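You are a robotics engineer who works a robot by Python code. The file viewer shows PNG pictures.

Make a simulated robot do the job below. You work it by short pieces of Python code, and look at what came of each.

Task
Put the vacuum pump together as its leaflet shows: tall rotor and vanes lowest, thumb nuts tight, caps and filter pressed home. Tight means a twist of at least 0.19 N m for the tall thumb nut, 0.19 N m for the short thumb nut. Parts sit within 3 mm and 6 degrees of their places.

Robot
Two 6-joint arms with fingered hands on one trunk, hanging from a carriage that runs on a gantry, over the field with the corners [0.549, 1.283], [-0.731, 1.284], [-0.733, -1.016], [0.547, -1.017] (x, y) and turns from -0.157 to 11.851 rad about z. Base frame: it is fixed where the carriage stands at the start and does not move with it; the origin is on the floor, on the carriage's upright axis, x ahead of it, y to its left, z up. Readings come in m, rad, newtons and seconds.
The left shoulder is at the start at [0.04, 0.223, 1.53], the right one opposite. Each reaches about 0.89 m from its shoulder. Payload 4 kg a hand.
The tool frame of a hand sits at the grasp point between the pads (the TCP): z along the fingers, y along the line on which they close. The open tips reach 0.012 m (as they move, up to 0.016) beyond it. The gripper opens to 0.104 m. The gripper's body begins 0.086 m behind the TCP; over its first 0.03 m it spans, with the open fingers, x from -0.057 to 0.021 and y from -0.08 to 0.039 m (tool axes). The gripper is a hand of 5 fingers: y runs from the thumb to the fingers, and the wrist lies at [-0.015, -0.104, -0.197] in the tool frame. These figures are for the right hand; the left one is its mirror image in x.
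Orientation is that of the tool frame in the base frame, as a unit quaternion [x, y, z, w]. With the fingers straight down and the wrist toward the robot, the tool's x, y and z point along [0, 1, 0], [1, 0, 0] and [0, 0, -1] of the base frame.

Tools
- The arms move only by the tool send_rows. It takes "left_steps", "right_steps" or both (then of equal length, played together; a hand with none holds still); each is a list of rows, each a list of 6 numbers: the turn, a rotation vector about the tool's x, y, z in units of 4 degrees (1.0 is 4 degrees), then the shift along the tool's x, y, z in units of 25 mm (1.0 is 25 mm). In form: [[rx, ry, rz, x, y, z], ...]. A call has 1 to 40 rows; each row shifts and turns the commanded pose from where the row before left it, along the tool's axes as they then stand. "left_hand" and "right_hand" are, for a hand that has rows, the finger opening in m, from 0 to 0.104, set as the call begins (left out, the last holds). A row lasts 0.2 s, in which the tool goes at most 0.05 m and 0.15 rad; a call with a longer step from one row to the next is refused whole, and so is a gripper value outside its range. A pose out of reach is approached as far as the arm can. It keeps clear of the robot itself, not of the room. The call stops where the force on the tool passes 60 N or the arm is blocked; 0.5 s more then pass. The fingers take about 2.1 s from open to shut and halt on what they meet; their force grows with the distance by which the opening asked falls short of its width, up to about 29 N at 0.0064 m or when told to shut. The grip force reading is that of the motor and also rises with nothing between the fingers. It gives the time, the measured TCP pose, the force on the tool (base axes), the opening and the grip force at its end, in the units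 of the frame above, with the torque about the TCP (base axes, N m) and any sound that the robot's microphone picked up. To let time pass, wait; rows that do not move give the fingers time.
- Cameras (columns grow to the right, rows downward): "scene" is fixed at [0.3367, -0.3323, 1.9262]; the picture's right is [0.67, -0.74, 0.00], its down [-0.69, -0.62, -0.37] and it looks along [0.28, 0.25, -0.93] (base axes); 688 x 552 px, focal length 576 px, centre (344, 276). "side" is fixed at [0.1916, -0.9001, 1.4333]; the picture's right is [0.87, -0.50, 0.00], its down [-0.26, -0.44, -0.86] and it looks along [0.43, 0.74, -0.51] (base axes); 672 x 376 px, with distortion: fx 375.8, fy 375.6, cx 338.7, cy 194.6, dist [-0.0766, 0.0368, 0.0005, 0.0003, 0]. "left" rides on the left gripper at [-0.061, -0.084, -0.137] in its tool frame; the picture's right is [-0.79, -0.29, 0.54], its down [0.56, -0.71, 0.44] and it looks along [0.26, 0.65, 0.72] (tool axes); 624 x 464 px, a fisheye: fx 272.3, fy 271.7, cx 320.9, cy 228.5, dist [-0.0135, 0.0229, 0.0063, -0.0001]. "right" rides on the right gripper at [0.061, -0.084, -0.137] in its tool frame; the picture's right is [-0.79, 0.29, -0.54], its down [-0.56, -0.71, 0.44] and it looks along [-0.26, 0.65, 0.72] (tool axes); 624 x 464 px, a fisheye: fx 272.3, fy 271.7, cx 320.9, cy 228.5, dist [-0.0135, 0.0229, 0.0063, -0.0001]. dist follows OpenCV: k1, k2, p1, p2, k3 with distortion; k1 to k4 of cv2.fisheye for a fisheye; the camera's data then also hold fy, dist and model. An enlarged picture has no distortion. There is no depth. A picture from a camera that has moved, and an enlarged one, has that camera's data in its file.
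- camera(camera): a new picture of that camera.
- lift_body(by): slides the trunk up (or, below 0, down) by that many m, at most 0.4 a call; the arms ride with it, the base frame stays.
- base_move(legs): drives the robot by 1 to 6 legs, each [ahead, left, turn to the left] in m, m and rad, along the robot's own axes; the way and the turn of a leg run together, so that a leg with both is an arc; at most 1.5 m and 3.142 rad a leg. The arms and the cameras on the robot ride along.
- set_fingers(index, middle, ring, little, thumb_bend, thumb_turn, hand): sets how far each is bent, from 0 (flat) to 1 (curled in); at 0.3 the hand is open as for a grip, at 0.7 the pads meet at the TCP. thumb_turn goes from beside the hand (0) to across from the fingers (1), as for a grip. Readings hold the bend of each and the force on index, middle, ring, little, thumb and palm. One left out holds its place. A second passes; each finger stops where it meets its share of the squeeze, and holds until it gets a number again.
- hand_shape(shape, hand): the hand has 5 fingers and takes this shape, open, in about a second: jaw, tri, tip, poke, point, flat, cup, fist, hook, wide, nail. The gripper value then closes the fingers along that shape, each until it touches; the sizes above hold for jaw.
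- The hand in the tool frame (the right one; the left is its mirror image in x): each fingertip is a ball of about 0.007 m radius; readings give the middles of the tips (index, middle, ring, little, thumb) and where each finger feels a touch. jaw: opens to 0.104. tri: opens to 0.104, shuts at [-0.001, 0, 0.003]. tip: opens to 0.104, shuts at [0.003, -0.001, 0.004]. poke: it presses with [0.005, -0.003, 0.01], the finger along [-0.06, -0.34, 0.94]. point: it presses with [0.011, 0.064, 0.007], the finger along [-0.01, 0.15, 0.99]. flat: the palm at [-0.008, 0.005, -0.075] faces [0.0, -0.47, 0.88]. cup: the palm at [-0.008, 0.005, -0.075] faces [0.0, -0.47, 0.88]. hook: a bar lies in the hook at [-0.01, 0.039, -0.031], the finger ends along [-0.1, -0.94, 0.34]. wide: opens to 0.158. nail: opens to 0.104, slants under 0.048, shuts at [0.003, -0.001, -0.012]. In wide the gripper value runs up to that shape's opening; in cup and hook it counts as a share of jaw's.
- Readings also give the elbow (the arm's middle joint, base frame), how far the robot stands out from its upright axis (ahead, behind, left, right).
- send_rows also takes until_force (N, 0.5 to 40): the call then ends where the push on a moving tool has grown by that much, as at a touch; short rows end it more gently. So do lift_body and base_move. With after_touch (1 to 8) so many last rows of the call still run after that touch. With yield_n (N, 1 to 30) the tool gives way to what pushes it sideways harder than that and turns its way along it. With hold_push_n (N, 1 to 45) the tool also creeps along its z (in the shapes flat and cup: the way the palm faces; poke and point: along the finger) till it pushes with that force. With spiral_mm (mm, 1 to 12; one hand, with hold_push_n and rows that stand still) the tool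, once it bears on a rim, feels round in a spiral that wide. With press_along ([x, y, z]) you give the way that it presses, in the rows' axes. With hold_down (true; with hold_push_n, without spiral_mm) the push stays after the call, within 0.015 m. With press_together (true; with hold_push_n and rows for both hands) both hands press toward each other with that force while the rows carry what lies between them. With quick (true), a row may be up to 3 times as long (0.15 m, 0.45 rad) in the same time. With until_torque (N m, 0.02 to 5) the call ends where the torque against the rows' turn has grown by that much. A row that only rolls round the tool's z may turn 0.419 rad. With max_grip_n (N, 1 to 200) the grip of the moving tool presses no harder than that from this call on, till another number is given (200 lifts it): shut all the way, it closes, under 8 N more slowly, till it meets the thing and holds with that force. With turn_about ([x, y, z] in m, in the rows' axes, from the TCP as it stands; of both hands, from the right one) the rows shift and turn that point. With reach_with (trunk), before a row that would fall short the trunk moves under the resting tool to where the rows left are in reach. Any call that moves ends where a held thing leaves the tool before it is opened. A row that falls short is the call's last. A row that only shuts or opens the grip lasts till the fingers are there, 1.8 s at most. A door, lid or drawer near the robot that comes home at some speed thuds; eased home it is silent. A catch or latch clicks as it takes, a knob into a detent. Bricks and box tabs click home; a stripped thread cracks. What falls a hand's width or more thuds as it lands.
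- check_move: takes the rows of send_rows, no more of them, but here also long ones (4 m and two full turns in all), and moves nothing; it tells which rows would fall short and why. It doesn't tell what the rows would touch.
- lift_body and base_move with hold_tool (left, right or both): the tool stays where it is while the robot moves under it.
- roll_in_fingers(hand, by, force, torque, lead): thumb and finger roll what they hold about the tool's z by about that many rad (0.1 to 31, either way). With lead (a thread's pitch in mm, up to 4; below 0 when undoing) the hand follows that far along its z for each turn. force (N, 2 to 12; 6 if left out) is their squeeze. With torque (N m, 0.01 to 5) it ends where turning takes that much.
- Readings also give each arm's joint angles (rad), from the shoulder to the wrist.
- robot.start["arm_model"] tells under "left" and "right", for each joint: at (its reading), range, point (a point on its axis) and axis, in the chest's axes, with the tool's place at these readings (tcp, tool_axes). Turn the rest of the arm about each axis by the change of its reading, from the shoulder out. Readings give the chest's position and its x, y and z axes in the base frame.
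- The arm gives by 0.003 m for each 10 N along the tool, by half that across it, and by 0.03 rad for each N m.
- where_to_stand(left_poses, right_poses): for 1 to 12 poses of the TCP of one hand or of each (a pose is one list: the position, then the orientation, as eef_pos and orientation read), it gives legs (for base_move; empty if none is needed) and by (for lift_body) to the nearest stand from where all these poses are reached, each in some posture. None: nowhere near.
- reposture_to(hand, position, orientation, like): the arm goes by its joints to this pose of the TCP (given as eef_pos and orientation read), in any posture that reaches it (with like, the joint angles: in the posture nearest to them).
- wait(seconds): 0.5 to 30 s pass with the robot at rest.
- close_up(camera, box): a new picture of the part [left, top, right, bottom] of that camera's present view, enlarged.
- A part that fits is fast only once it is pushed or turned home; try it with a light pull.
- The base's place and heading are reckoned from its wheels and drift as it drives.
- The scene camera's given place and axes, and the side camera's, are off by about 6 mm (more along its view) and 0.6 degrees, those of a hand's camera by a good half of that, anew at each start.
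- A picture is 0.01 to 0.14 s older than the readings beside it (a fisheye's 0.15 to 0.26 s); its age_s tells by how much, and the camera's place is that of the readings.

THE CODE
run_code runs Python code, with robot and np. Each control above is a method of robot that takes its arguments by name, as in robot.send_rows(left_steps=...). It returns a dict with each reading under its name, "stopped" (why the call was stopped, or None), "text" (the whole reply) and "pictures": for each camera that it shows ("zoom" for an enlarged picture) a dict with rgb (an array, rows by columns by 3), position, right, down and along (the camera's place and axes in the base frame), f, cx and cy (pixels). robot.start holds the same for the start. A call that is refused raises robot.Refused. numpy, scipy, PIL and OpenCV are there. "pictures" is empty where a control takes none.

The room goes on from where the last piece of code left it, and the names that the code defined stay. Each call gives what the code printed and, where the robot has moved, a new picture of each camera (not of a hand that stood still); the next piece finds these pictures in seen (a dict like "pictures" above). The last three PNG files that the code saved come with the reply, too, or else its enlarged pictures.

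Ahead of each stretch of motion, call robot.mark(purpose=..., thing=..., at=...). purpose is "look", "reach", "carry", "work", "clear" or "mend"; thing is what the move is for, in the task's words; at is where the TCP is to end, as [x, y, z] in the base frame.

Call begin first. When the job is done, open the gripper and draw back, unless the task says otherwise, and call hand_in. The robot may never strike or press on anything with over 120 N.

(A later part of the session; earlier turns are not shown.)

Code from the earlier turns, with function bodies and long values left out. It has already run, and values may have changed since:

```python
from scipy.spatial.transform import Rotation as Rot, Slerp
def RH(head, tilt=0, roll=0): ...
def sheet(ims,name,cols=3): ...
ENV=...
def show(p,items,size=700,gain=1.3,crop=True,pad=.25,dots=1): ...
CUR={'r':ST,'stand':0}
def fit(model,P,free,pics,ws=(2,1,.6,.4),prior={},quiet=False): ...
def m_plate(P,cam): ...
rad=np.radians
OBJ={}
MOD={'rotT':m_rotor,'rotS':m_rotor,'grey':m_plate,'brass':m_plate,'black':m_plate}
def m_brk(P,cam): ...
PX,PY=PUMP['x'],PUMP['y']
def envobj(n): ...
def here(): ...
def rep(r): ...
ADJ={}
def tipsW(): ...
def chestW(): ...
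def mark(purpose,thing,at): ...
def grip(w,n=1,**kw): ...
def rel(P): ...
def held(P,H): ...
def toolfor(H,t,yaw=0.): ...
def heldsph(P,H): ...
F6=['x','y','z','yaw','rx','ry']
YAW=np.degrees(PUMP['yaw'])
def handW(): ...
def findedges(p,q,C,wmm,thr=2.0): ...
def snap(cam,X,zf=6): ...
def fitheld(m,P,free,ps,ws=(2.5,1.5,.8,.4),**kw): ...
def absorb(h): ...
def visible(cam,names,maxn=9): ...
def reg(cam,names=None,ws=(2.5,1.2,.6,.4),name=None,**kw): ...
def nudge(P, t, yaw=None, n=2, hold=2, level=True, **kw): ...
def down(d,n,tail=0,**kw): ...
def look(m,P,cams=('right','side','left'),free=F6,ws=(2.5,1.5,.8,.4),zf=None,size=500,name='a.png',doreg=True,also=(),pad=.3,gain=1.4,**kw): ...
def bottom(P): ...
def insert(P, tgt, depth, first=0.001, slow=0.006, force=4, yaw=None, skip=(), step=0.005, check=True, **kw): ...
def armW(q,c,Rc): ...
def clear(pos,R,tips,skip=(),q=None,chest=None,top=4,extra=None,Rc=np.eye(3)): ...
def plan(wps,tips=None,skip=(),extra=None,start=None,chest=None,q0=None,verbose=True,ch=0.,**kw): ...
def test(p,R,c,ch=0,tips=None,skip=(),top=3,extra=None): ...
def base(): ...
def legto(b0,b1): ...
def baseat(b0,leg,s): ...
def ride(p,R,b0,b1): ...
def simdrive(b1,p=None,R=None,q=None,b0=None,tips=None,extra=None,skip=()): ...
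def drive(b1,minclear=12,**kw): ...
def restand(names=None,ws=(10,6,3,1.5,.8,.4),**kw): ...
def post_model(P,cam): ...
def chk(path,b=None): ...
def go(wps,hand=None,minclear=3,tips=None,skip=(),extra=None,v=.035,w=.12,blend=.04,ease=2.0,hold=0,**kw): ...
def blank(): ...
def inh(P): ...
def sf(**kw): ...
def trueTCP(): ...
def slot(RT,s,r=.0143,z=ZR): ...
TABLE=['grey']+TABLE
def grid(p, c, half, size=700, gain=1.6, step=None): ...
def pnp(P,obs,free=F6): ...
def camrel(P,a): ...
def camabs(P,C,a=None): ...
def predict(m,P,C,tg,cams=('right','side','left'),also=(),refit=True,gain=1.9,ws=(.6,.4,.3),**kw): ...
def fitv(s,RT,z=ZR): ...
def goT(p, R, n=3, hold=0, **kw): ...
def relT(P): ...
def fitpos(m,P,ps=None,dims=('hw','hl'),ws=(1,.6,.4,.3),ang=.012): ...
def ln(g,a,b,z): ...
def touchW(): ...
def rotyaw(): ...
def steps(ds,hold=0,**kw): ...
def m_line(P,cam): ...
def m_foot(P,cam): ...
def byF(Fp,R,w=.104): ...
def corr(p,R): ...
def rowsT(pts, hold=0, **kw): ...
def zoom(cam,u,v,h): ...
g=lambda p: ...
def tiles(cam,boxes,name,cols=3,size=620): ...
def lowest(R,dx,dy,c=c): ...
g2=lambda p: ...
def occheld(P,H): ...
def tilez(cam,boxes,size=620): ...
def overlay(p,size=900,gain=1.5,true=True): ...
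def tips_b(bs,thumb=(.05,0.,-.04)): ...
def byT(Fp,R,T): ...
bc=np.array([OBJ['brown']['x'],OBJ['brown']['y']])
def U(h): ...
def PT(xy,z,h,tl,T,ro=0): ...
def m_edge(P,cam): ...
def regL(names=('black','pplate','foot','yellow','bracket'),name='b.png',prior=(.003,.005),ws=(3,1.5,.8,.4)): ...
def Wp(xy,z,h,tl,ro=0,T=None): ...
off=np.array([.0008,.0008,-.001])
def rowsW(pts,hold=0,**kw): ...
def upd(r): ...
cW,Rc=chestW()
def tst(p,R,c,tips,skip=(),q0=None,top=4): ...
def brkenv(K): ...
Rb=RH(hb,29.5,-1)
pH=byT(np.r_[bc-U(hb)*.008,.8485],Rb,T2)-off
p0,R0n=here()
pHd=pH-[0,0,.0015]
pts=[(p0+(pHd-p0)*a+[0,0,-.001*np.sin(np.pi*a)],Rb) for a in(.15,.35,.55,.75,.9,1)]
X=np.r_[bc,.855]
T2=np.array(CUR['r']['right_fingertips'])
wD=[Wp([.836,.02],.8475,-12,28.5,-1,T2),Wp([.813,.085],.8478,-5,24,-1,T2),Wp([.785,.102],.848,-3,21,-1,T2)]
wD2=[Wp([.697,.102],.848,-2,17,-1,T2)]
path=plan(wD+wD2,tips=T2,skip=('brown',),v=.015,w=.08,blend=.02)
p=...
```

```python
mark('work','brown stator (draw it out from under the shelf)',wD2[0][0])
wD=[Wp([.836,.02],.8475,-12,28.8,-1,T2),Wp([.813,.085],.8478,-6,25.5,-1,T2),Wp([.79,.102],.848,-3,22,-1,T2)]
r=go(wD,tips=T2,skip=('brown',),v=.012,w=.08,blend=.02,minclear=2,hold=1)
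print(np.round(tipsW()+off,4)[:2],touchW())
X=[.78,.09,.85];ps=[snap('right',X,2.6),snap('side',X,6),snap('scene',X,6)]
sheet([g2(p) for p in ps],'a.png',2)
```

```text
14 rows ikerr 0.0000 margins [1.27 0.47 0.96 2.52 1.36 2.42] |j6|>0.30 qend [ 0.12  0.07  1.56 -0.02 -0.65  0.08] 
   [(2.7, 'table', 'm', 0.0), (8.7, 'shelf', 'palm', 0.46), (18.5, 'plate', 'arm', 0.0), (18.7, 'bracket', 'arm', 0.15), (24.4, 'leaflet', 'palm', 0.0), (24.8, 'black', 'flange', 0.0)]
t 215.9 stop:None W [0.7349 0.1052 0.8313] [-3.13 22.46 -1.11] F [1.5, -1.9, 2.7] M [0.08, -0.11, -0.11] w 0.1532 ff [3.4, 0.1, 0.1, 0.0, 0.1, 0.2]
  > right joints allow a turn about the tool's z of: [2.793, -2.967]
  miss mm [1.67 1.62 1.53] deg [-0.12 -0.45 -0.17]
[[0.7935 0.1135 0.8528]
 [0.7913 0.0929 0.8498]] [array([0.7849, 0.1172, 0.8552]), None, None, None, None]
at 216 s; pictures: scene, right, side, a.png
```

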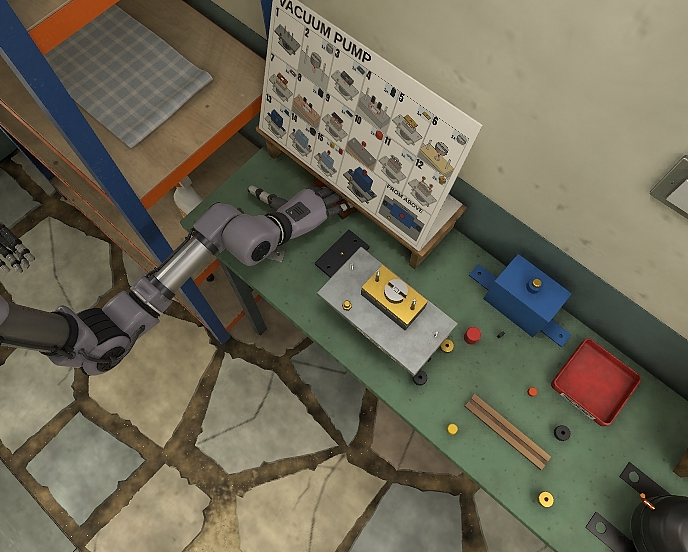

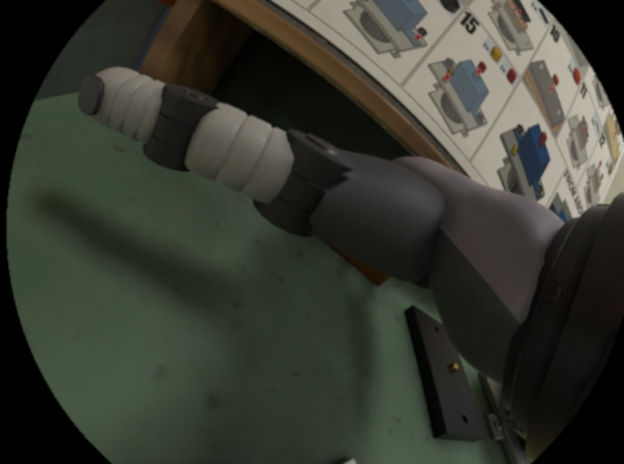

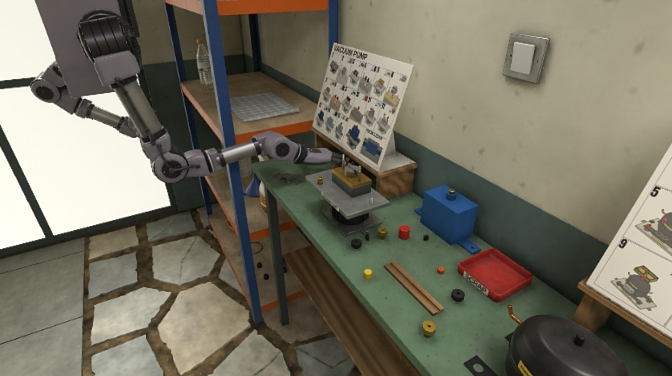

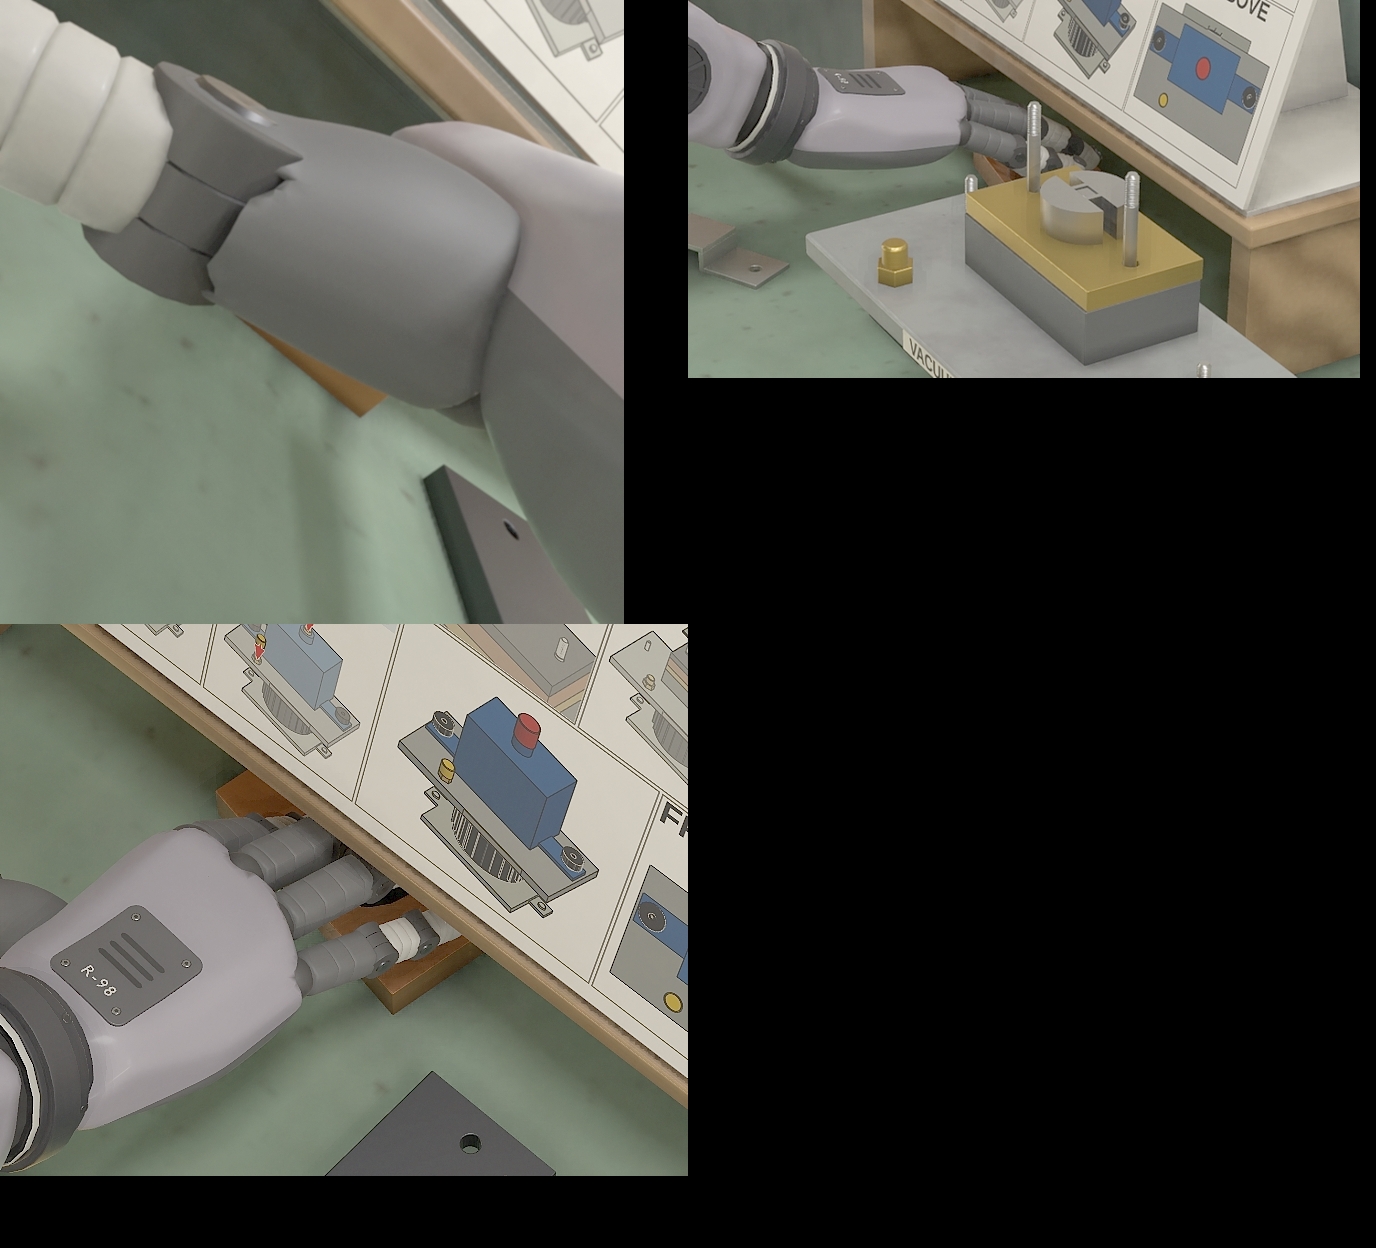

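```python
wD2=[Wp([.692,.100],.8475,-2,17,-1,T2)]
r=go(wD2,tips=T2,skip=('brown',),v=.016,w=.08,minclear=2,hold=1)
print(np.round(tipsW()+off,4)[:2],touchW())
B0=dict(OBJ['brown'],x=.695,y=.102,yaw=rad(5))
X=[.695,.1,.85];ps=[snap('side',X,6),snap('scene',X,6)]
sheet([show(p,[(m_plate,B0)],600,crop=False,gain=1.7) for p in ps],'a.png',2)
```

```text
9 rows ikerr 0.0000 margins [1.02 0.46 0.62 2.83 1.19 2.91] |j6|>0.65 qend [-0.13  0.12  1.89  0.03 -0.82  0.09] 
   [(3.3, 'table', 'm', 0.94), (14.5, 'shelf', 'l', 0.0), (30.7, 'black', 'l', 0.94), (31.3, 'leaflet', 'l', 0.0), (43.2, 'bracket', 't', 0.56), (90.8, 'plate', 'l', 0.94)]
t 218.3 stop:None W [0.6332 0.1007 0.8349] [-2.06 16.85 -0.75] F [2.6, -0.2, 3.2] M [0.01, -0.1, 0.01] w 0.1531 ff [2.7, 1.2, 0.0, 0.0, 0.0, 0.1]
  > right joints allow a turn about the tool's z of: [2.443, -2.269]
  miss mm [-0.53  0.08  0.67] deg [0.24 0.15 0.01]
[[0.6945 0.1111 0.8496]
 [0.6917 0.0902 0.8473]] [array([0.681 , 0.1114, 0.8558]), array([0.6878, 0.0843, 0.851 ]), None, None, None]
at 218 s; pictures: scene, right, side, a.png
```

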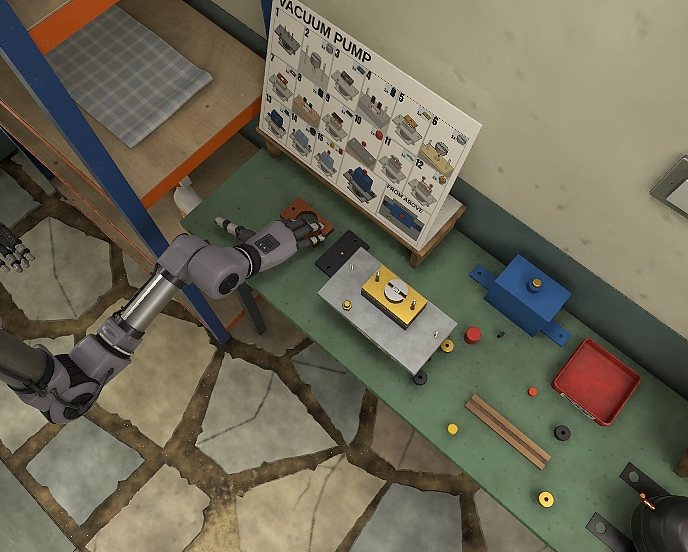

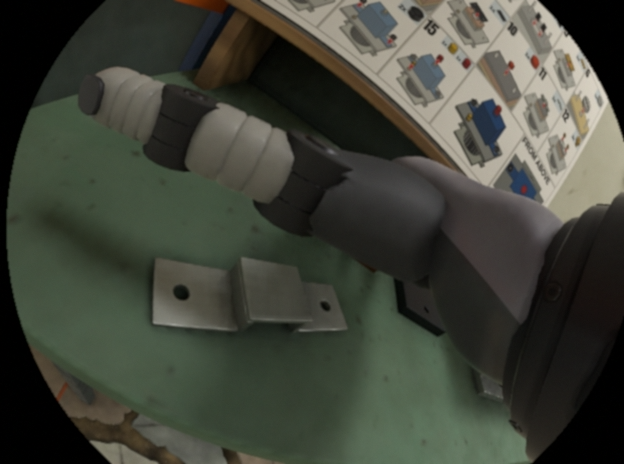

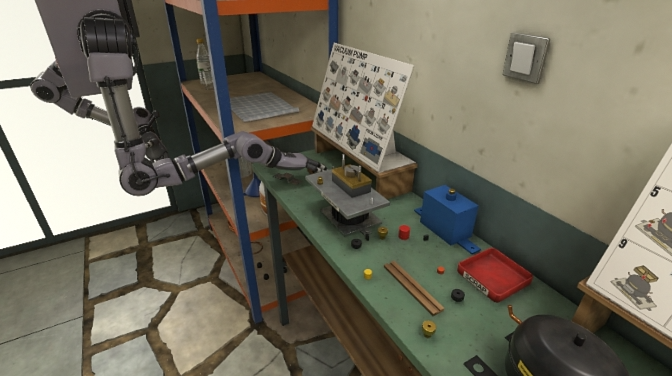

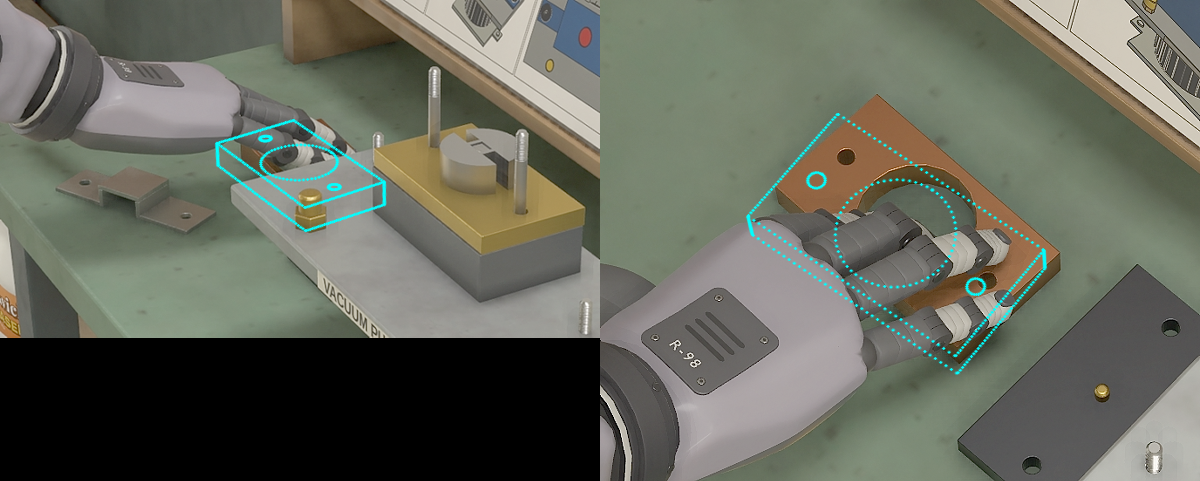

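```python
B0=fit(m_plate,dict(B0,x=.706,y=.101,yaw=rad(-2)),['x','y','yaw'],ps[1:],(4,2,1,.5))
p0,R0n=here()
Bn=dict(B0,x=B0['x']-.013);OBJ['brown']=Bn;ENV['brown']=envobj('brown')
ph=np.array([Bn['x']-.022,Bn['y']+.002,.893])
wE=[(p0+[-.013,0,0],R0n)]
r=steps([[-5,0,0],[-13,0,0],[-14,0,0]])
p0,R0n=here()
wE=[(p0+[.004,0,.02],R0n),(ph,RH(np.degrees(Bn['yaw']),3,3))]
path=plan(wE,tips=T2,skip=('brown','table'),v=.025,w=.1,blend=.01);print(chk(path))
```

```text
{'x': 705.43, 'y': 100.37, 'yaw': -2.6} [('scene', 260, 0.93)]
t 219.4 stop:None W [0.6184 0.1006 0.8329] [-2.22 16.61 -0.82] F [2.2, -0.2, 0.5] M [0.0, 0.0, 0.05] w 0.1535 ff [1.1, 1.1, 0.1, 0.0, 0.0, 0.1]
  > right joints allow a turn about the tool's z of: [2.443, -2.269]
  tip [0.6802 0.1096 0.8501] [array([0.6691, 0.1125, 0.8551]), array([0.6732, 0.0835, 0.8501]), None, None, None]
6 rows ikerr 0.0000 margins [0.98 0.53 0.54 2.7  0.67 2.89] |j6|>0.83 qend [ 0.15  0.16  1.88  0.16 -1.33  0.11] 
   [(11.9, 'shelf', 'r', 0.92), (26.4, 'leaflet', 'r', 0.92), (33.3, 'black', 'l', 0.0), (38.6, 'bracket', 'm', 0.0), (83.9, 'plate', 'l', 0.67), (100.0, 'sL', 'l', 0.33)]
every row is in reach
at 219 s; pictures: scene, right, side
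```

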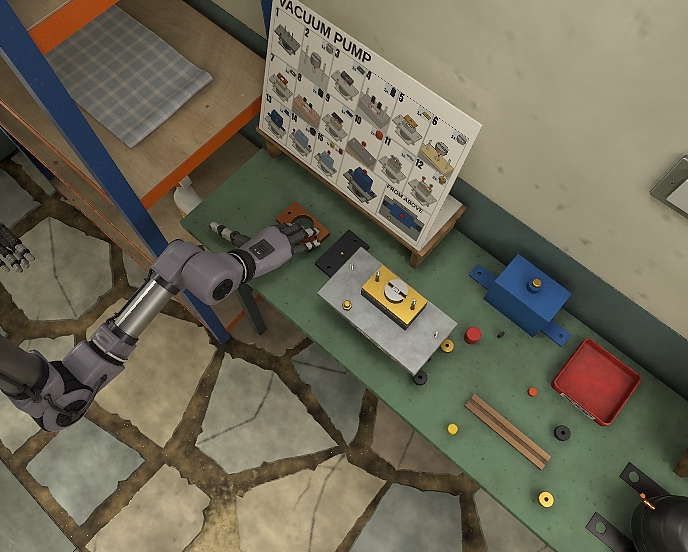

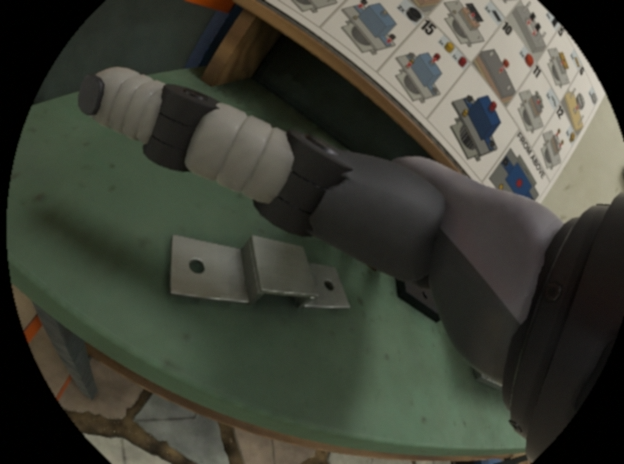

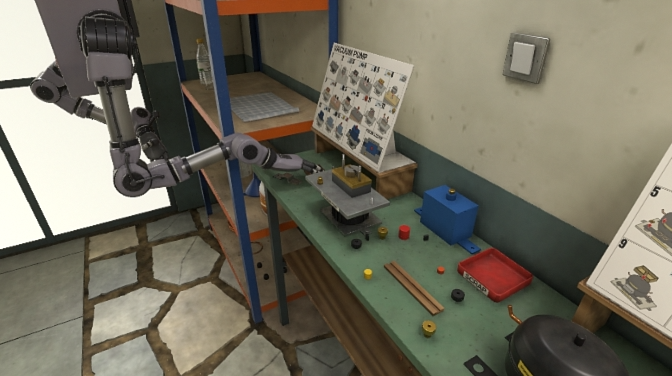

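```python
mark('reach','brown stator',[Bn['x'],Bn['y'],.852])
r=go(wE,tips=T2,skip=('brown','table'),v=.025,w=.1,blend=.01)
Rg=RH(np.degrees(Bn['yaw']),1,3)
p0,R0n=here();p1=np.array([Bn['x']-.002,Bn['y']+.002,.885])
sl=Slerp([0,1],Rot.from_matrix([R0n,Rg]))
pts=[(p0+(p1-p0)*a,sl(a).as_matrix()) for a in(0,0,0,.15,.4,.65,.9,1)]
r=rowsW(pts,hold=2,right_hand=.074)
print(r['right_fingertips'],r['right_bend'],r['right_shape'])
```

```text
6 rows ikerr 0.0000 margins [0.98 0.53 0.54 2.7  0.67 2.89] |j6|>0.83 qend [ 0.15  0.16  1.88  0.16 -1.33  0.11] 
   [(11.9, 'shelf', 'r', 0.92), (26.4, 'leaflet', 'r', 0.92), (33.3, 'black', 'l', 0.0), (38.6, 'bracket', 'm', 0.0), (83.9, 'plate', 'l', 0.67), (100.0, 'sL', 'l', 0.33)]
t 221.1 stop:None W [0.6723 0.0997 0.8928] [-2.71  3.01  2.83] F [-0.7, 0.1, -0.9] M [-0.04, -0.04, -0.02] w 0.152 ff [0.0, 0.0, 0.0, 0.0, 0.0, 0.0]
  > right joints allow a turn about the tool's z of: [1.92, -1.745]
  miss mm [ 1.87 -2.7  -0.2 ] deg [-0.17 -0.01 -0.11]
t 224.2 stop:None W [0.6885 0.1042 0.8856] [-2.34  1.23  3.11] F [0.2, 0.0, 0.9] M [0.04, -0.05, -0.01] w 0.0756 ff [0.0, 0.0, 0.0, 0.1, 0.1, 0.1]
  > right joints allow a turn about the tool's z of: [2.094, -1.92]
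  tips [[0.7321, 0.1124, 0.8829], [0.732, 0.0935, 0.8806]] None
[[0.009, 0.0424, 0.0031], [-0.01, 0.043, 0.0044], [-0.0304, 0.0434, 0.0003], [-0.0513, 0.044, -0.0134], [0.0003, -0.0453, 0.0031]] [0.42, 0.41, 0.42, 0.42, 0.41, 0.99] jaw
at 224 s; pictures: scene, right, side
```

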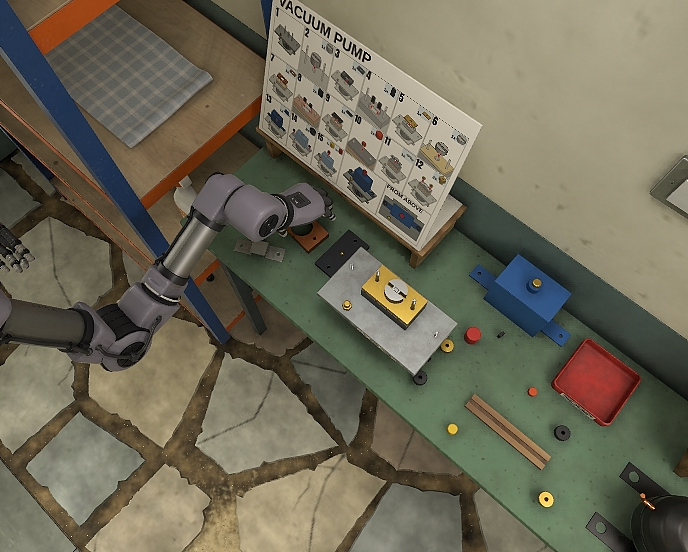

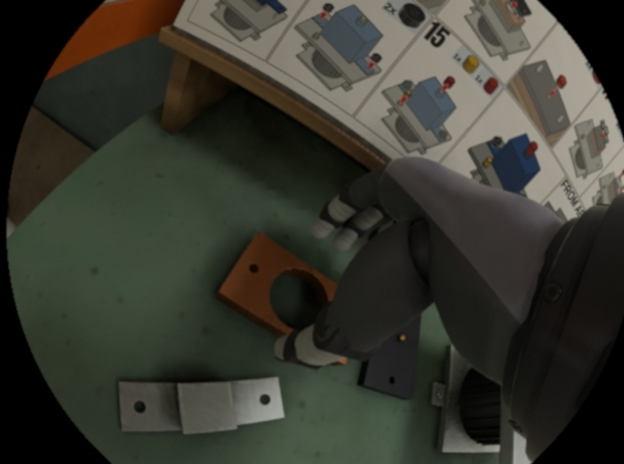

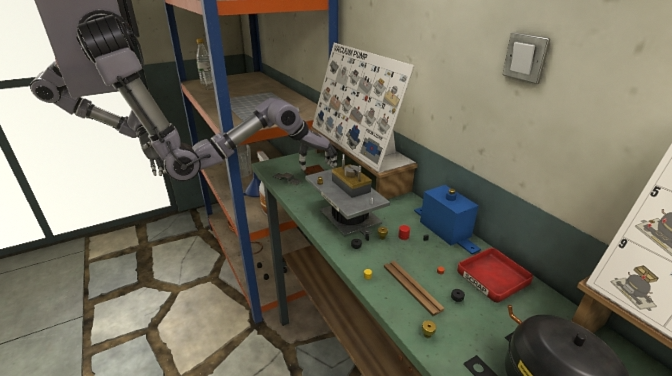

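```python
X=[.5955,.13,.845];ps=[snap('scene',X,6),snap('side',X,6)]
K=fit(m_brk,OBJ['bracket'],['x','y','yaw'],ps,(3,1.5,.8,.4));OBJ['bracket']=K;ENV['bracket']=brkenv(K)
regL(('black','foot','bracket'),prior=(.004,.006))
X=[Bn['x'],Bn['y'],.85];ps=[snap('right',X,2.8),snap('scene',X,6),snap('side',X,6)]
MOD['brown']=m_plate
B1=fit(m_plate,Bn,['x','y','z','yaw'],ps,(4,2,1,.5))
B2=fit(m_plate,B1,['x','y','z','yaw','eb','rb','h','hw','hl','a','rh'],ps,(1,.5,.4))
sheet([show(p,[(m_plate,B2)],600,gain=1.8,pad=.15) for p in ps],'a.png')
```

```text
{'x': 595.57, 'y': 131.76, 'yaw': 27.16} [('scene', 331, 0.71), ('side', 426, 0.74)]
['black', 'foot', 'bracket']
right reg [ 1.09 -0.49  0.34] [ 0.11  0.05 -0.05] [(147, 0.79), (93, 0.78), (437, 0.85)]
true-here [ 0.9  0.5 -1.4] [-0.06 -0.05  0.1 ]
{'x': 689.38, 'y': 99.49, 'z': 854.19, 'yaw': -5.67} [('right', 243, 0.88), ('scene', 221, 0.8), ('side', 157, 0.48)]
{'x': 689.56, 'y': 99.64, 'z': 853.75, 'yaw': -5.6, 'eb': -0.01, 'rb': 23.75, 'h': 15.79, 'hw': 28.84, 'hl': 51.94, 'a': 39.88, 'rh': 3.48} [('right', 243, 0.96), ('scene', 220, 0.96), ('side', 156, 0.81)]
at 224 s; pictures: b.png, a.png
```

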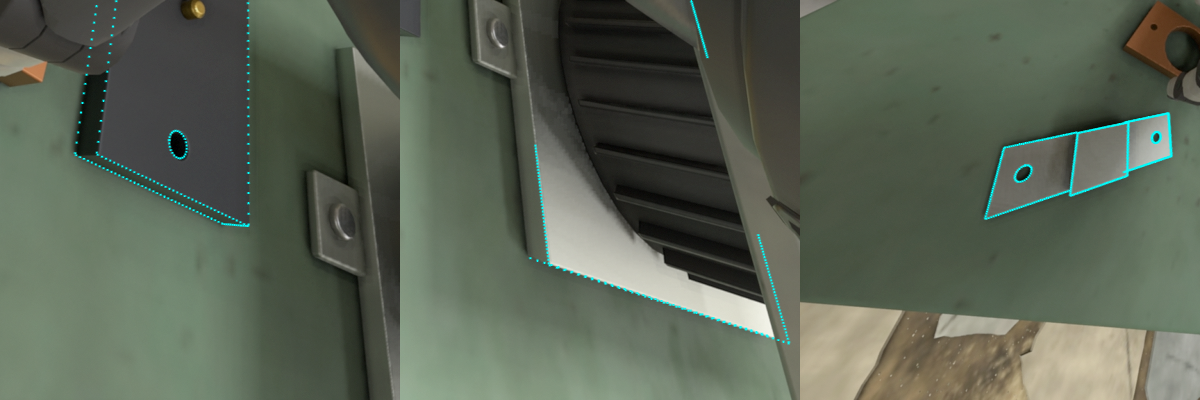

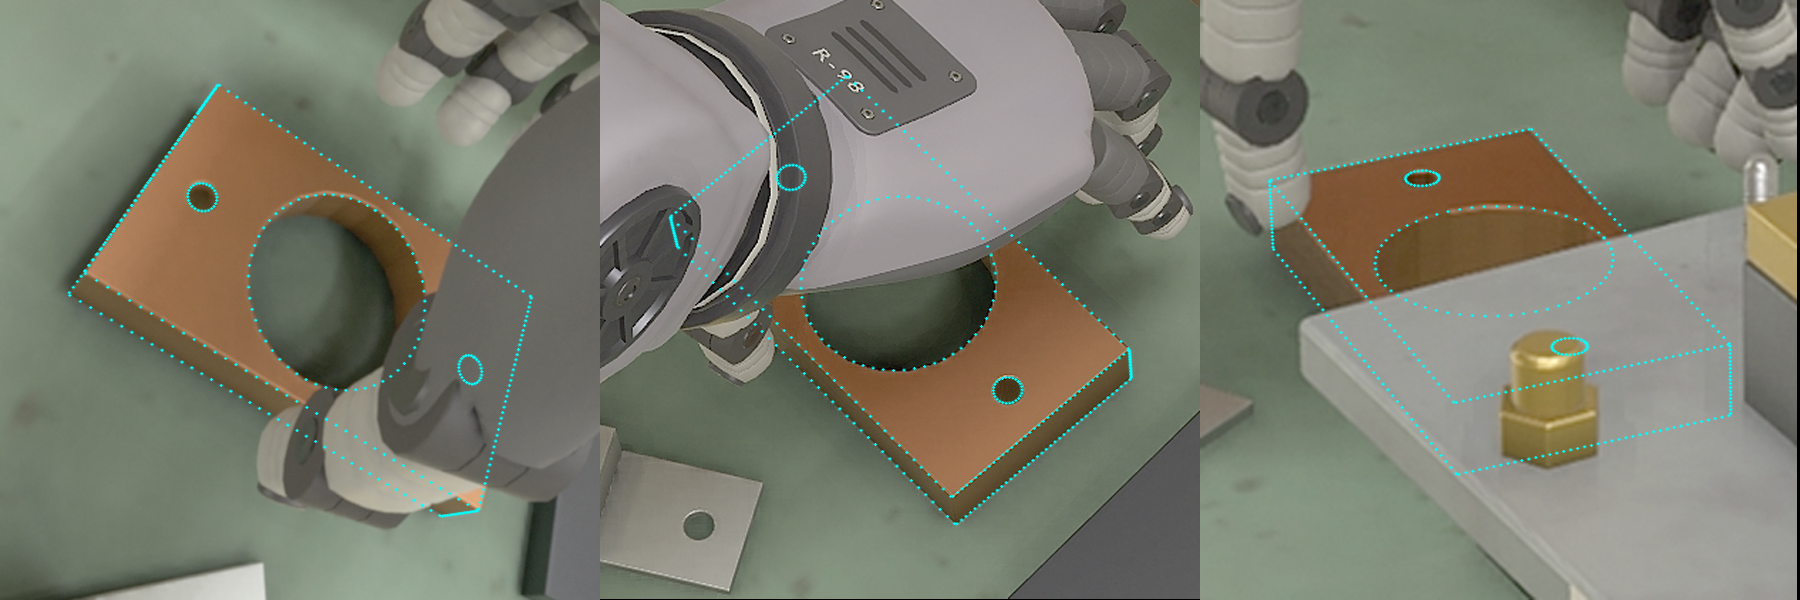

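```python
OBJ['brown']=dict(B1,x=B2['x'],y=B2['y'],z=.8538,yaw=B2['yaw'],h=.0158,rb=.0238,a=.040)
Bn=OBJ['brown'];Rg=RH(np.degrees(Bn['yaw']),1,0);pg=np.array([Bn['x'],Bn['y'],0])-Rg@np.array([-.003,-.001,0]);pg[2]=.8516
r=goT(pg,Rg,n=4,until_force=4)
r=grip(.034,3);print(touchW())
```

```text
t 226.1 stop:None W [0.6902 0.1022 0.8529] [-5.31  0.99 -0.28] F [0.3, 0.2, 1.4] M [-0.01, 0.04, 0.01] w 0.0756 ff [0.0, 0.0, 0.0, 0.0, 0.7, 0.0]
  > right joints allow a turn about the tool's z of: [2.793, -2.443]
t 227.7 stop:None W [0.6902 0.1019 0.8522] [-5.23  0.65 -0.13] F [-2.3, 0.0, 0.7] M [0.02, 0.15, 0.04] w 0.0451 ff [14.3, 8.7, 3.8, 0.0, 29.6, 0.0]
  > right joints allow a turn about the tool's z of: [2.793, -2.443]
  tips [[0.0075, 0.0304, 0.0042], [-0.0105, 0.031, 0.0041], [-0.029, 0.0316, -0.0004], [-0.0473, 0.0251, -0.0122], [0.0, -0.0359, 0.0032]] grip 29.0 bend [0.52, 0.52, 0.52, 0.57, 0.57, 1.0]
[array([0.7184, 0.107 , 0.848 ]), array([0.7163, 0.0889, 0.8479]), array([0.7143, 0.07  , 0.8521]), None, array([0.6588, 0.1047, 0.8488])]
at 228 s; pictures: scene, right, side
```

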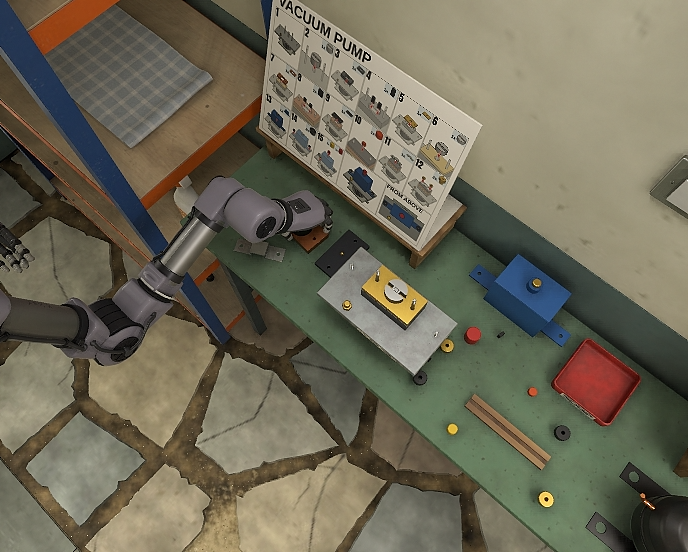

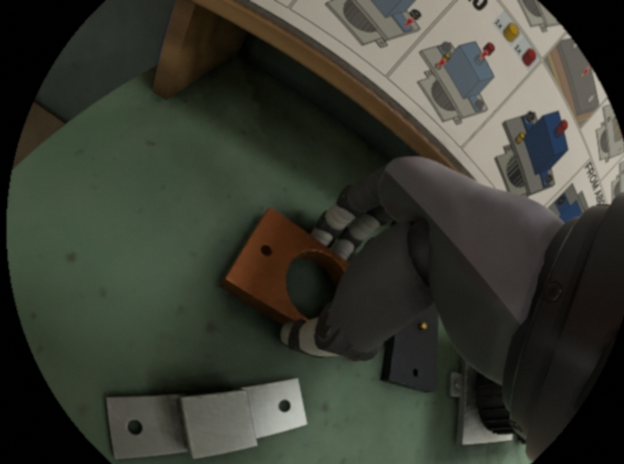

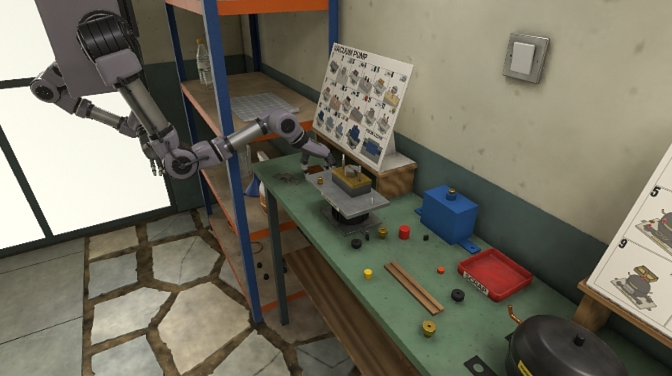

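```python
mark('carry','brown stator',[PX,PY,.99])
ENV.pop('brown',None)
H=relT(OBJ['brown']) if False else rel(dict(OBJ['brown'],z=.855));S=heldsph(Bn,H)
c=chestW()[0];p0,R0n=here();pe=np.array([c[0]+.46,c[1]-.292,.940])
r=go([(p0+[-.004,0,.03],R0n),(pe,RH(0,.8,0))],extra=S,skip=('table',),v=.025,hold=2)
Pp=held(Bn,H);occheld(Pp,H);regL(('black','foot','bracket','pplate'),prior=(.004,.006),name=None)
Pb=look(m_plate,Pp,cams=('right','side','scene'),ws=(4,2,1,.5),doreg=False);inh(Pb);print(r['right_fingertips'])
```

```text
8 rows ikerr 0.0000 margins [1.22 0.49 0.33 2.78 0.41 2.91] |j6|>1.26 qend [ 0.07  0.1   2.19  0.09 -1.59  0.05] 
   [(19.8, 'shelf', 'm', 0.15), (21.1, 'bracket', 't', 0.0), (21.4, 'black', 'held', 0.0), (32.0, 'leaflet', 'm', 0.15), (90.6, 'plate', 'palm', 0.0), (108.9, 'sL', 'palm', 0.1)]
t 229.9 stop:None W [0.5989 0.1241 0.9416] [-0.2   0.97  0.16] F [-0.4, -0.3, -5.0] M [0.04, 0.0, 0.02] w 0.0445 ff [14.5, 8.6, 3.9, 0.1, 27.1, 0.0]
  > right joints allow a turn about the tool's z of: [0.524, -1.571]
  miss mm [-2.49  0.72  1.6 ] deg [ 0.16 -0.17 -0.2 ]
['foot', 'bracket']
right reg [2.68 0.9  0.23] [ 0.09 -0.   -0.08] [(101, 0.99), (218, 0.83)]
true-here [ 2.6  0.7 -2.2] [-0.08  0.    0.09]
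{'x': 598.88, 'y': 122.05, 'z': 942.13, 'yaw': -1.37, 'rx': -0.61, 'ry': -0.65} [('right', 198, 0.73), ('side', 299, 0.68), ('scene', 186, 0.82)]
in hand [-2.1  0.  -0.5] [-0.8  0.3 -1.2]
[[0.0075, 0.0304, 0.0042], [-0.0105, 0.031, 0.0041], [-0.029, 0.0316, -0.0004], [-0.0481, 0.0239, -0.011], [0.0, -0.0359, 0.0032]]
at 230 s; pictures: scene, right, side, a.png
```

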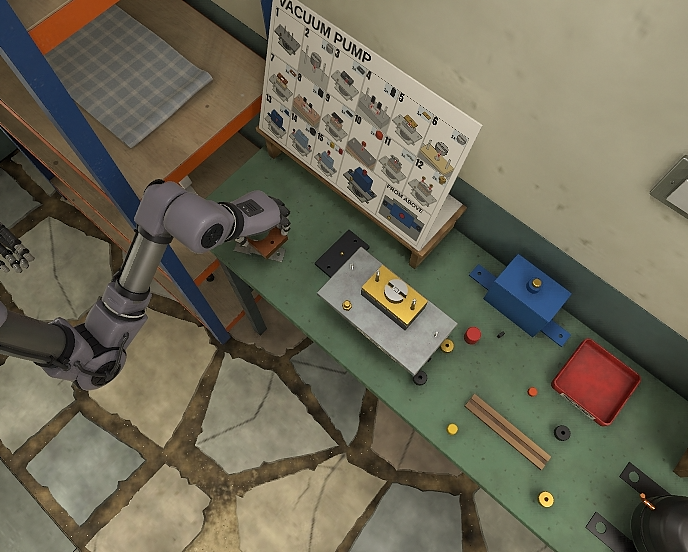

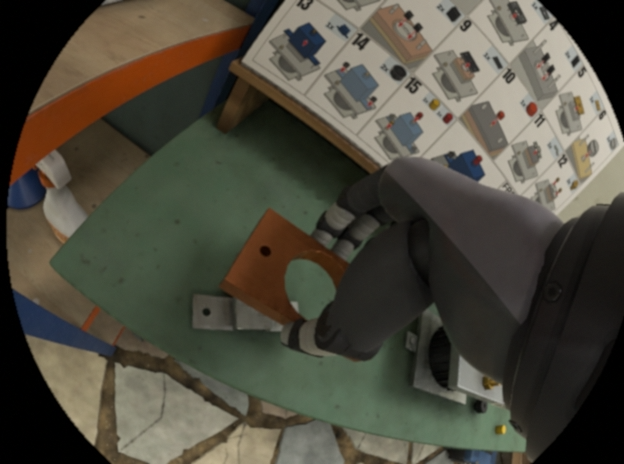

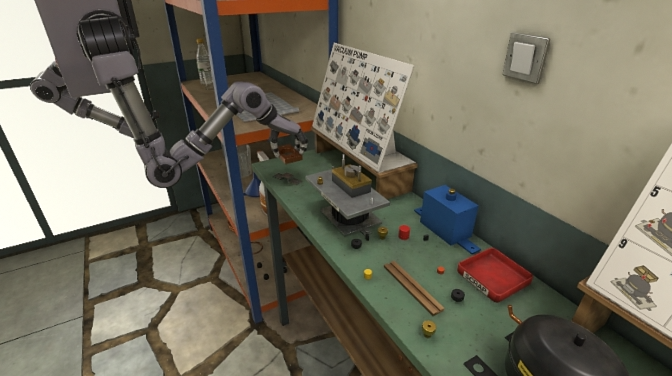

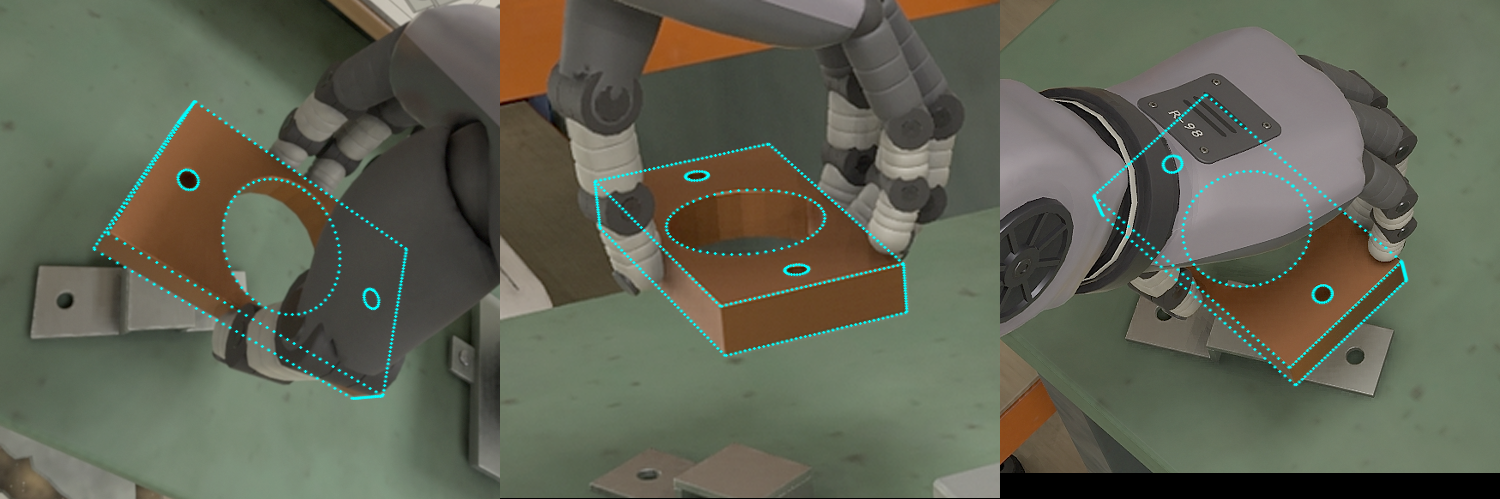

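```python
Hb=relT(Pb);S=heldsph(Pb,Hb);Cb=camrel(Pb,ADJ['right'])
r=upd(robot.lift_body(by=.12));rep(r)
r=drive((.20,.13,0),extra=S)
pt,Rt=toolfor(Hb,[PX,PY,1.0165+.0158+.010],YAW)
r=go([(pt+[0,0,.001],Rt)],extra=S,hold=2)
occheld(held(Pb,Hb),Hb)
TABLE[:]=[n for n in TABLE if n!='brass']+['pplate','foot']
restand(ws=(5,3,1.5,.8,.4));ADJ.pop('left',None)
Pp=camabs(Pb,Cb)
Pb2=look(m_plate,Pp,ws=(3,1.5,.8,.4),doreg='all');print(np.round((bottom(Pb2)-[PX,PY,1.0165])*1000,2));inh(Pb2)
```

```text
t 232.0 stop:None W [0.5988 0.1241 1.0596] [-0.2   0.89  0.08] F [-0.1, 0.7, -3.8] M [0.05, 0.0, 0.01] w 0.0445 ff [14.5, 8.6, 3.9, 0.1, 27.0, 0.0]
drive [ 0.059 -0.285  0.007] [(29.1, 'studL', 'held', 1.0), (30.1, 'studR', 'held', 1.0), (56.3, 'rotS', 'held', 1.0), (57.6, 'shaft', 'held', 1.0), (71.5, 'stack', 'held', 1.0)]
t 234.2 stop:None W [ 0.6635 -0.1572  1.0607] [0.53 1.05 0.08] F [-0.3, -0.5, -4.8] M [0.03, -0.05, 0.02] w 0.0445 ff [14.6, 8.6, 3.9, 0.0, 27.1, 0.0]
  base [0.202  0.1296 0.3214]
3 rows ikerr 0.0000 margins [1.18 0.51 0.32 2.74 0.42 2.93] |j6|>1.54 qend [ 0.03  0.13  2.17  0.13 -1.54  0.07] 
   [(10.5, 'studL', 'held', 0.75), (10.5, 'studR', 'held', 0.75), (37.5, 'rotS', 'held', 0.75), (38.5, 'shaft', 'held', 0.75), (53.4, 'stack', 'held', 0.75), (75.4, 'inlet', 'held', 0.75)]
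t 236.0 stop:None W [ 0.661  -0.1581  1.0405] [1.01 0.41 0.89] F [0.5, -0.9, -4.6] M [0.01, -0.07, 0.04] w 0.0445 ff [14.5, 8.6, 3.9, 0.0, 27.1, 0.1]
  > right joints allow a turn about the tool's z of: [0.698, -1.571]
  miss mm [-0.26  1.99 -0.06] deg [ 0.03 -0.09  0.06]
['black', 'bracket', 'yellow', 'blackN2', 'brassN2', 'orange', 'pplate']
right reg [ 0.46 -0.65 -0.35] [ 0.02  0.01 -0.13] [(216, 0.91), (326, 0.9), (126, 0.98), (157, 0.68), (154, 0.64), (109, 0.96), (164, 0.53)]
stand [ 1.4817 -0.9015 -0.0846] dz -0.14107303693222661
['black', 'bracket', 'yellow', 'blackN2', 'brassN2', 'orange', 'pplate']
right reg [0.26 0.06 0.01] [-0.01  0.04 -0.  ] [(218, 0.88), (326, 0.89), (126, 0.97), (155, 0.68), (152, 0.62), (109, 0.97), (161, 0.66)]
['pump', 'black', 'housing', 'bracket', 'yellow', 'blackN1', 'blackN2', 'brassN2', 'orange']
left reg [-2.42 -0.87  2.12] [-0.02  0.23  0.13] [(182, 0.47), (318, 0.93), (329, 0.68), (424, 0.76), (127, 0.83), (157, 0.8), (131, 0.82), (157, 0.8), (81, 0.69)]
{'x': 659.53, 'y': -161.24, 'z': 1042.5, 'yaw': -0.14, 'rx': 0.27, 'ry': 0.09} [('right', 217, 0.7), ('side', 325, 0.79), ('left', 317, 0.71)]
[ 0.74  1.84 10.2 ]
in hand [-2.5 -2.5 -2.1] [-0.6  0.5 -1. ]
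at 236 s; pictures: scene, right, left, side, a.png
```

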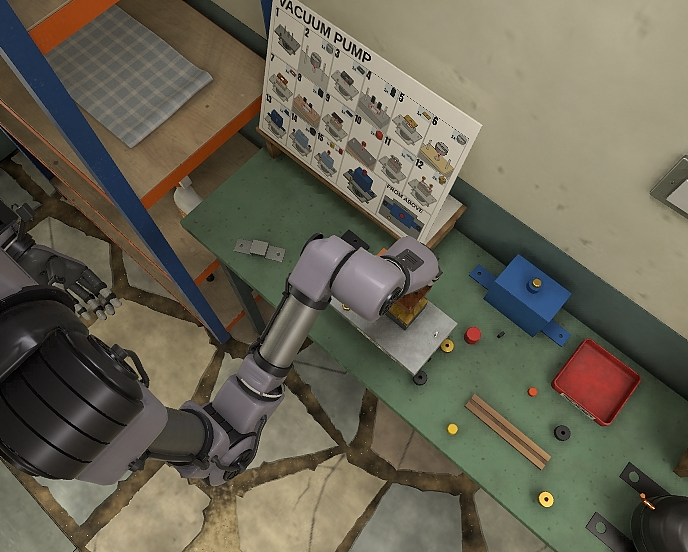

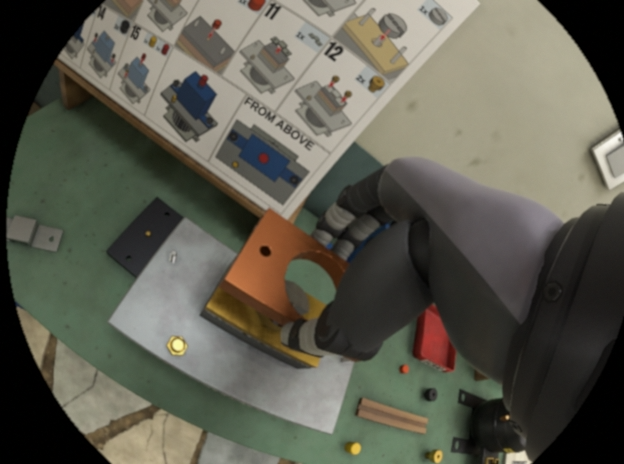

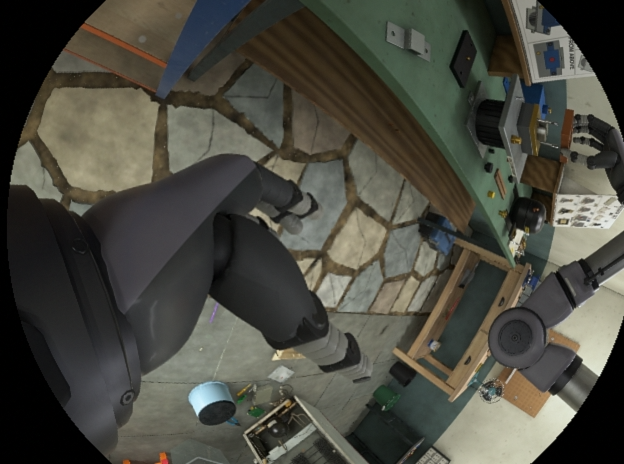

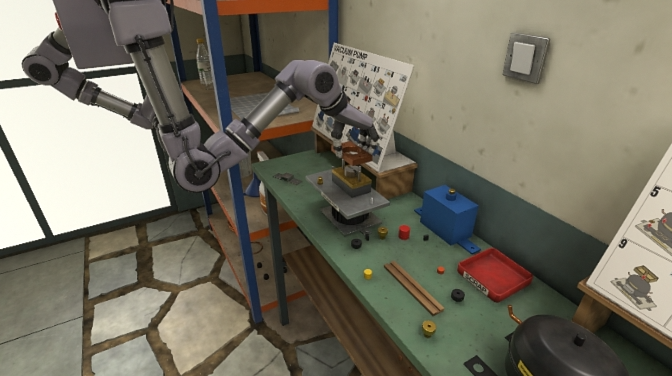

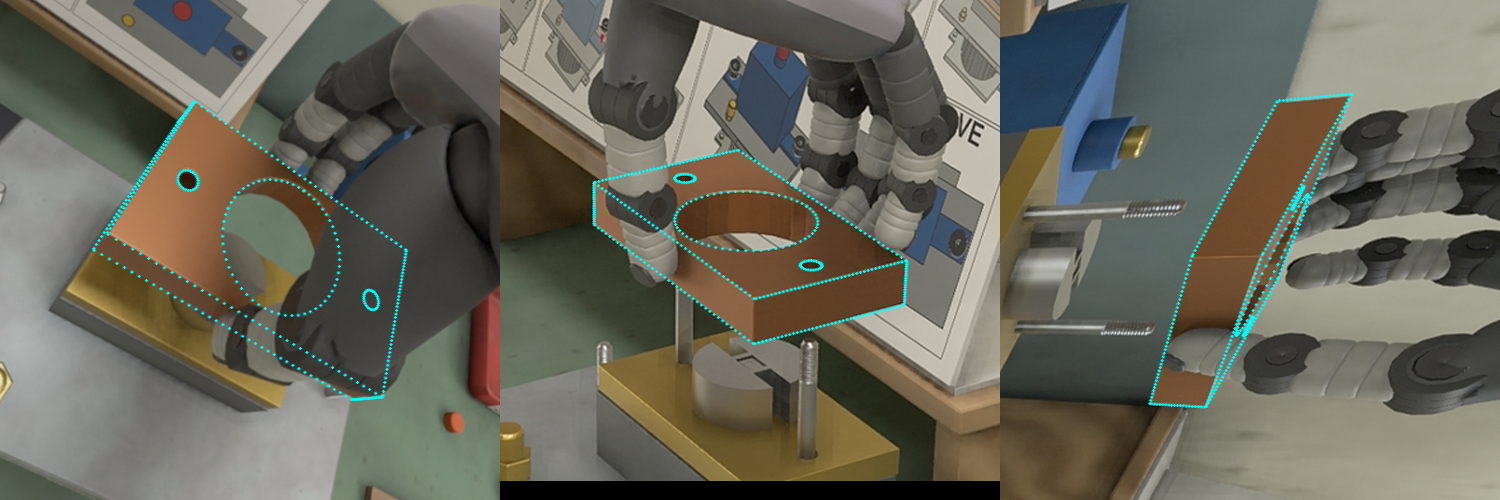

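```python
TABLE[:]=[n for n in TABLE if n not in('pplate','foot')]
Pn=nudge(Pb2,[PX,PY,1.0165+.0158+.003])
Pb3=look(m_plate,Pn,ws=(2,1.2,.7,.4),doreg='all');print(np.round((bottom(Pb3)-[PX,PY,1.0165])*1000,2));H=inh(Pb3)
Pf=fitheld(m_plate,Pb3,F6,look.ps[1:],(.8,.4));Pf=fitheld(m_plate,Pb3,F6,look.ps[:2],(.8,.4))
```

```text
t 237.3 stop:None W [ 0.6615 -0.1602  1.0337] [0.88 0.41 0.89] F [-0.3, 0.2, -4.7] M [0.0, 0.01, 0.04] w 0.0445 ff [14.5, 8.6, 4.0, 0.1, 27.1, 0.0]
  > right joints allow a turn about the tool's z of: [0.698, -1.571]
['black', 'bracket', 'yellow', 'blackN2', 'brassN2', 'orange']
right reg [-0.69  0.56 -0.72] [0.06 0.09 0.  ] [(212, 0.94), (311, 0.89), (126, 0.94), (155, 0.69), (152, 0.67), (109, 0.97)]
['pump', 'black', 'housing', 'bracket', 'yellow', 'blackN1', 'blackN2', 'brassN2', 'orange']
left reg [ 0.06 -0.07 -0.23] [ 0.   -0.02 -0.  ] [(178, 0.43), (318, 0.95), (334, 0.7), (424, 0.76), (127, 0.86), (157, 0.76), (131, 0.83), (157, 0.8), (78, 0.74)]
{'x': 659.29, 'y': -162.8, 'z': 1034.67, 'yaw': 0.01, 'rx': 0.26, 'ry': 0.14} [('right', 216, 0.78), ('side', 320, 0.72), ('left', 326, 0.79)]
[0.48 0.28 2.37]
in hand [-2.5 -2.2 -1. ] [-0.6  0.5 -0.9]
{'x': 659.14, 'y': -162.76, 'z': 1034.68, 'yaw': 0.02, 'rx': 0.24, 'ry': 0.13} [('side', 320, 0.72), ('left', 322, 0.76)]
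{'x': 659.33, 'y': -162.75, 'z': 1034.5, 'yaw': -0.09, 'rx': 0.14, 'ry': 0.07} [('right', 217, 0.75), ('side', 321, 0.78)]
at 237 s; pictures: scene, right, side, a.png
```

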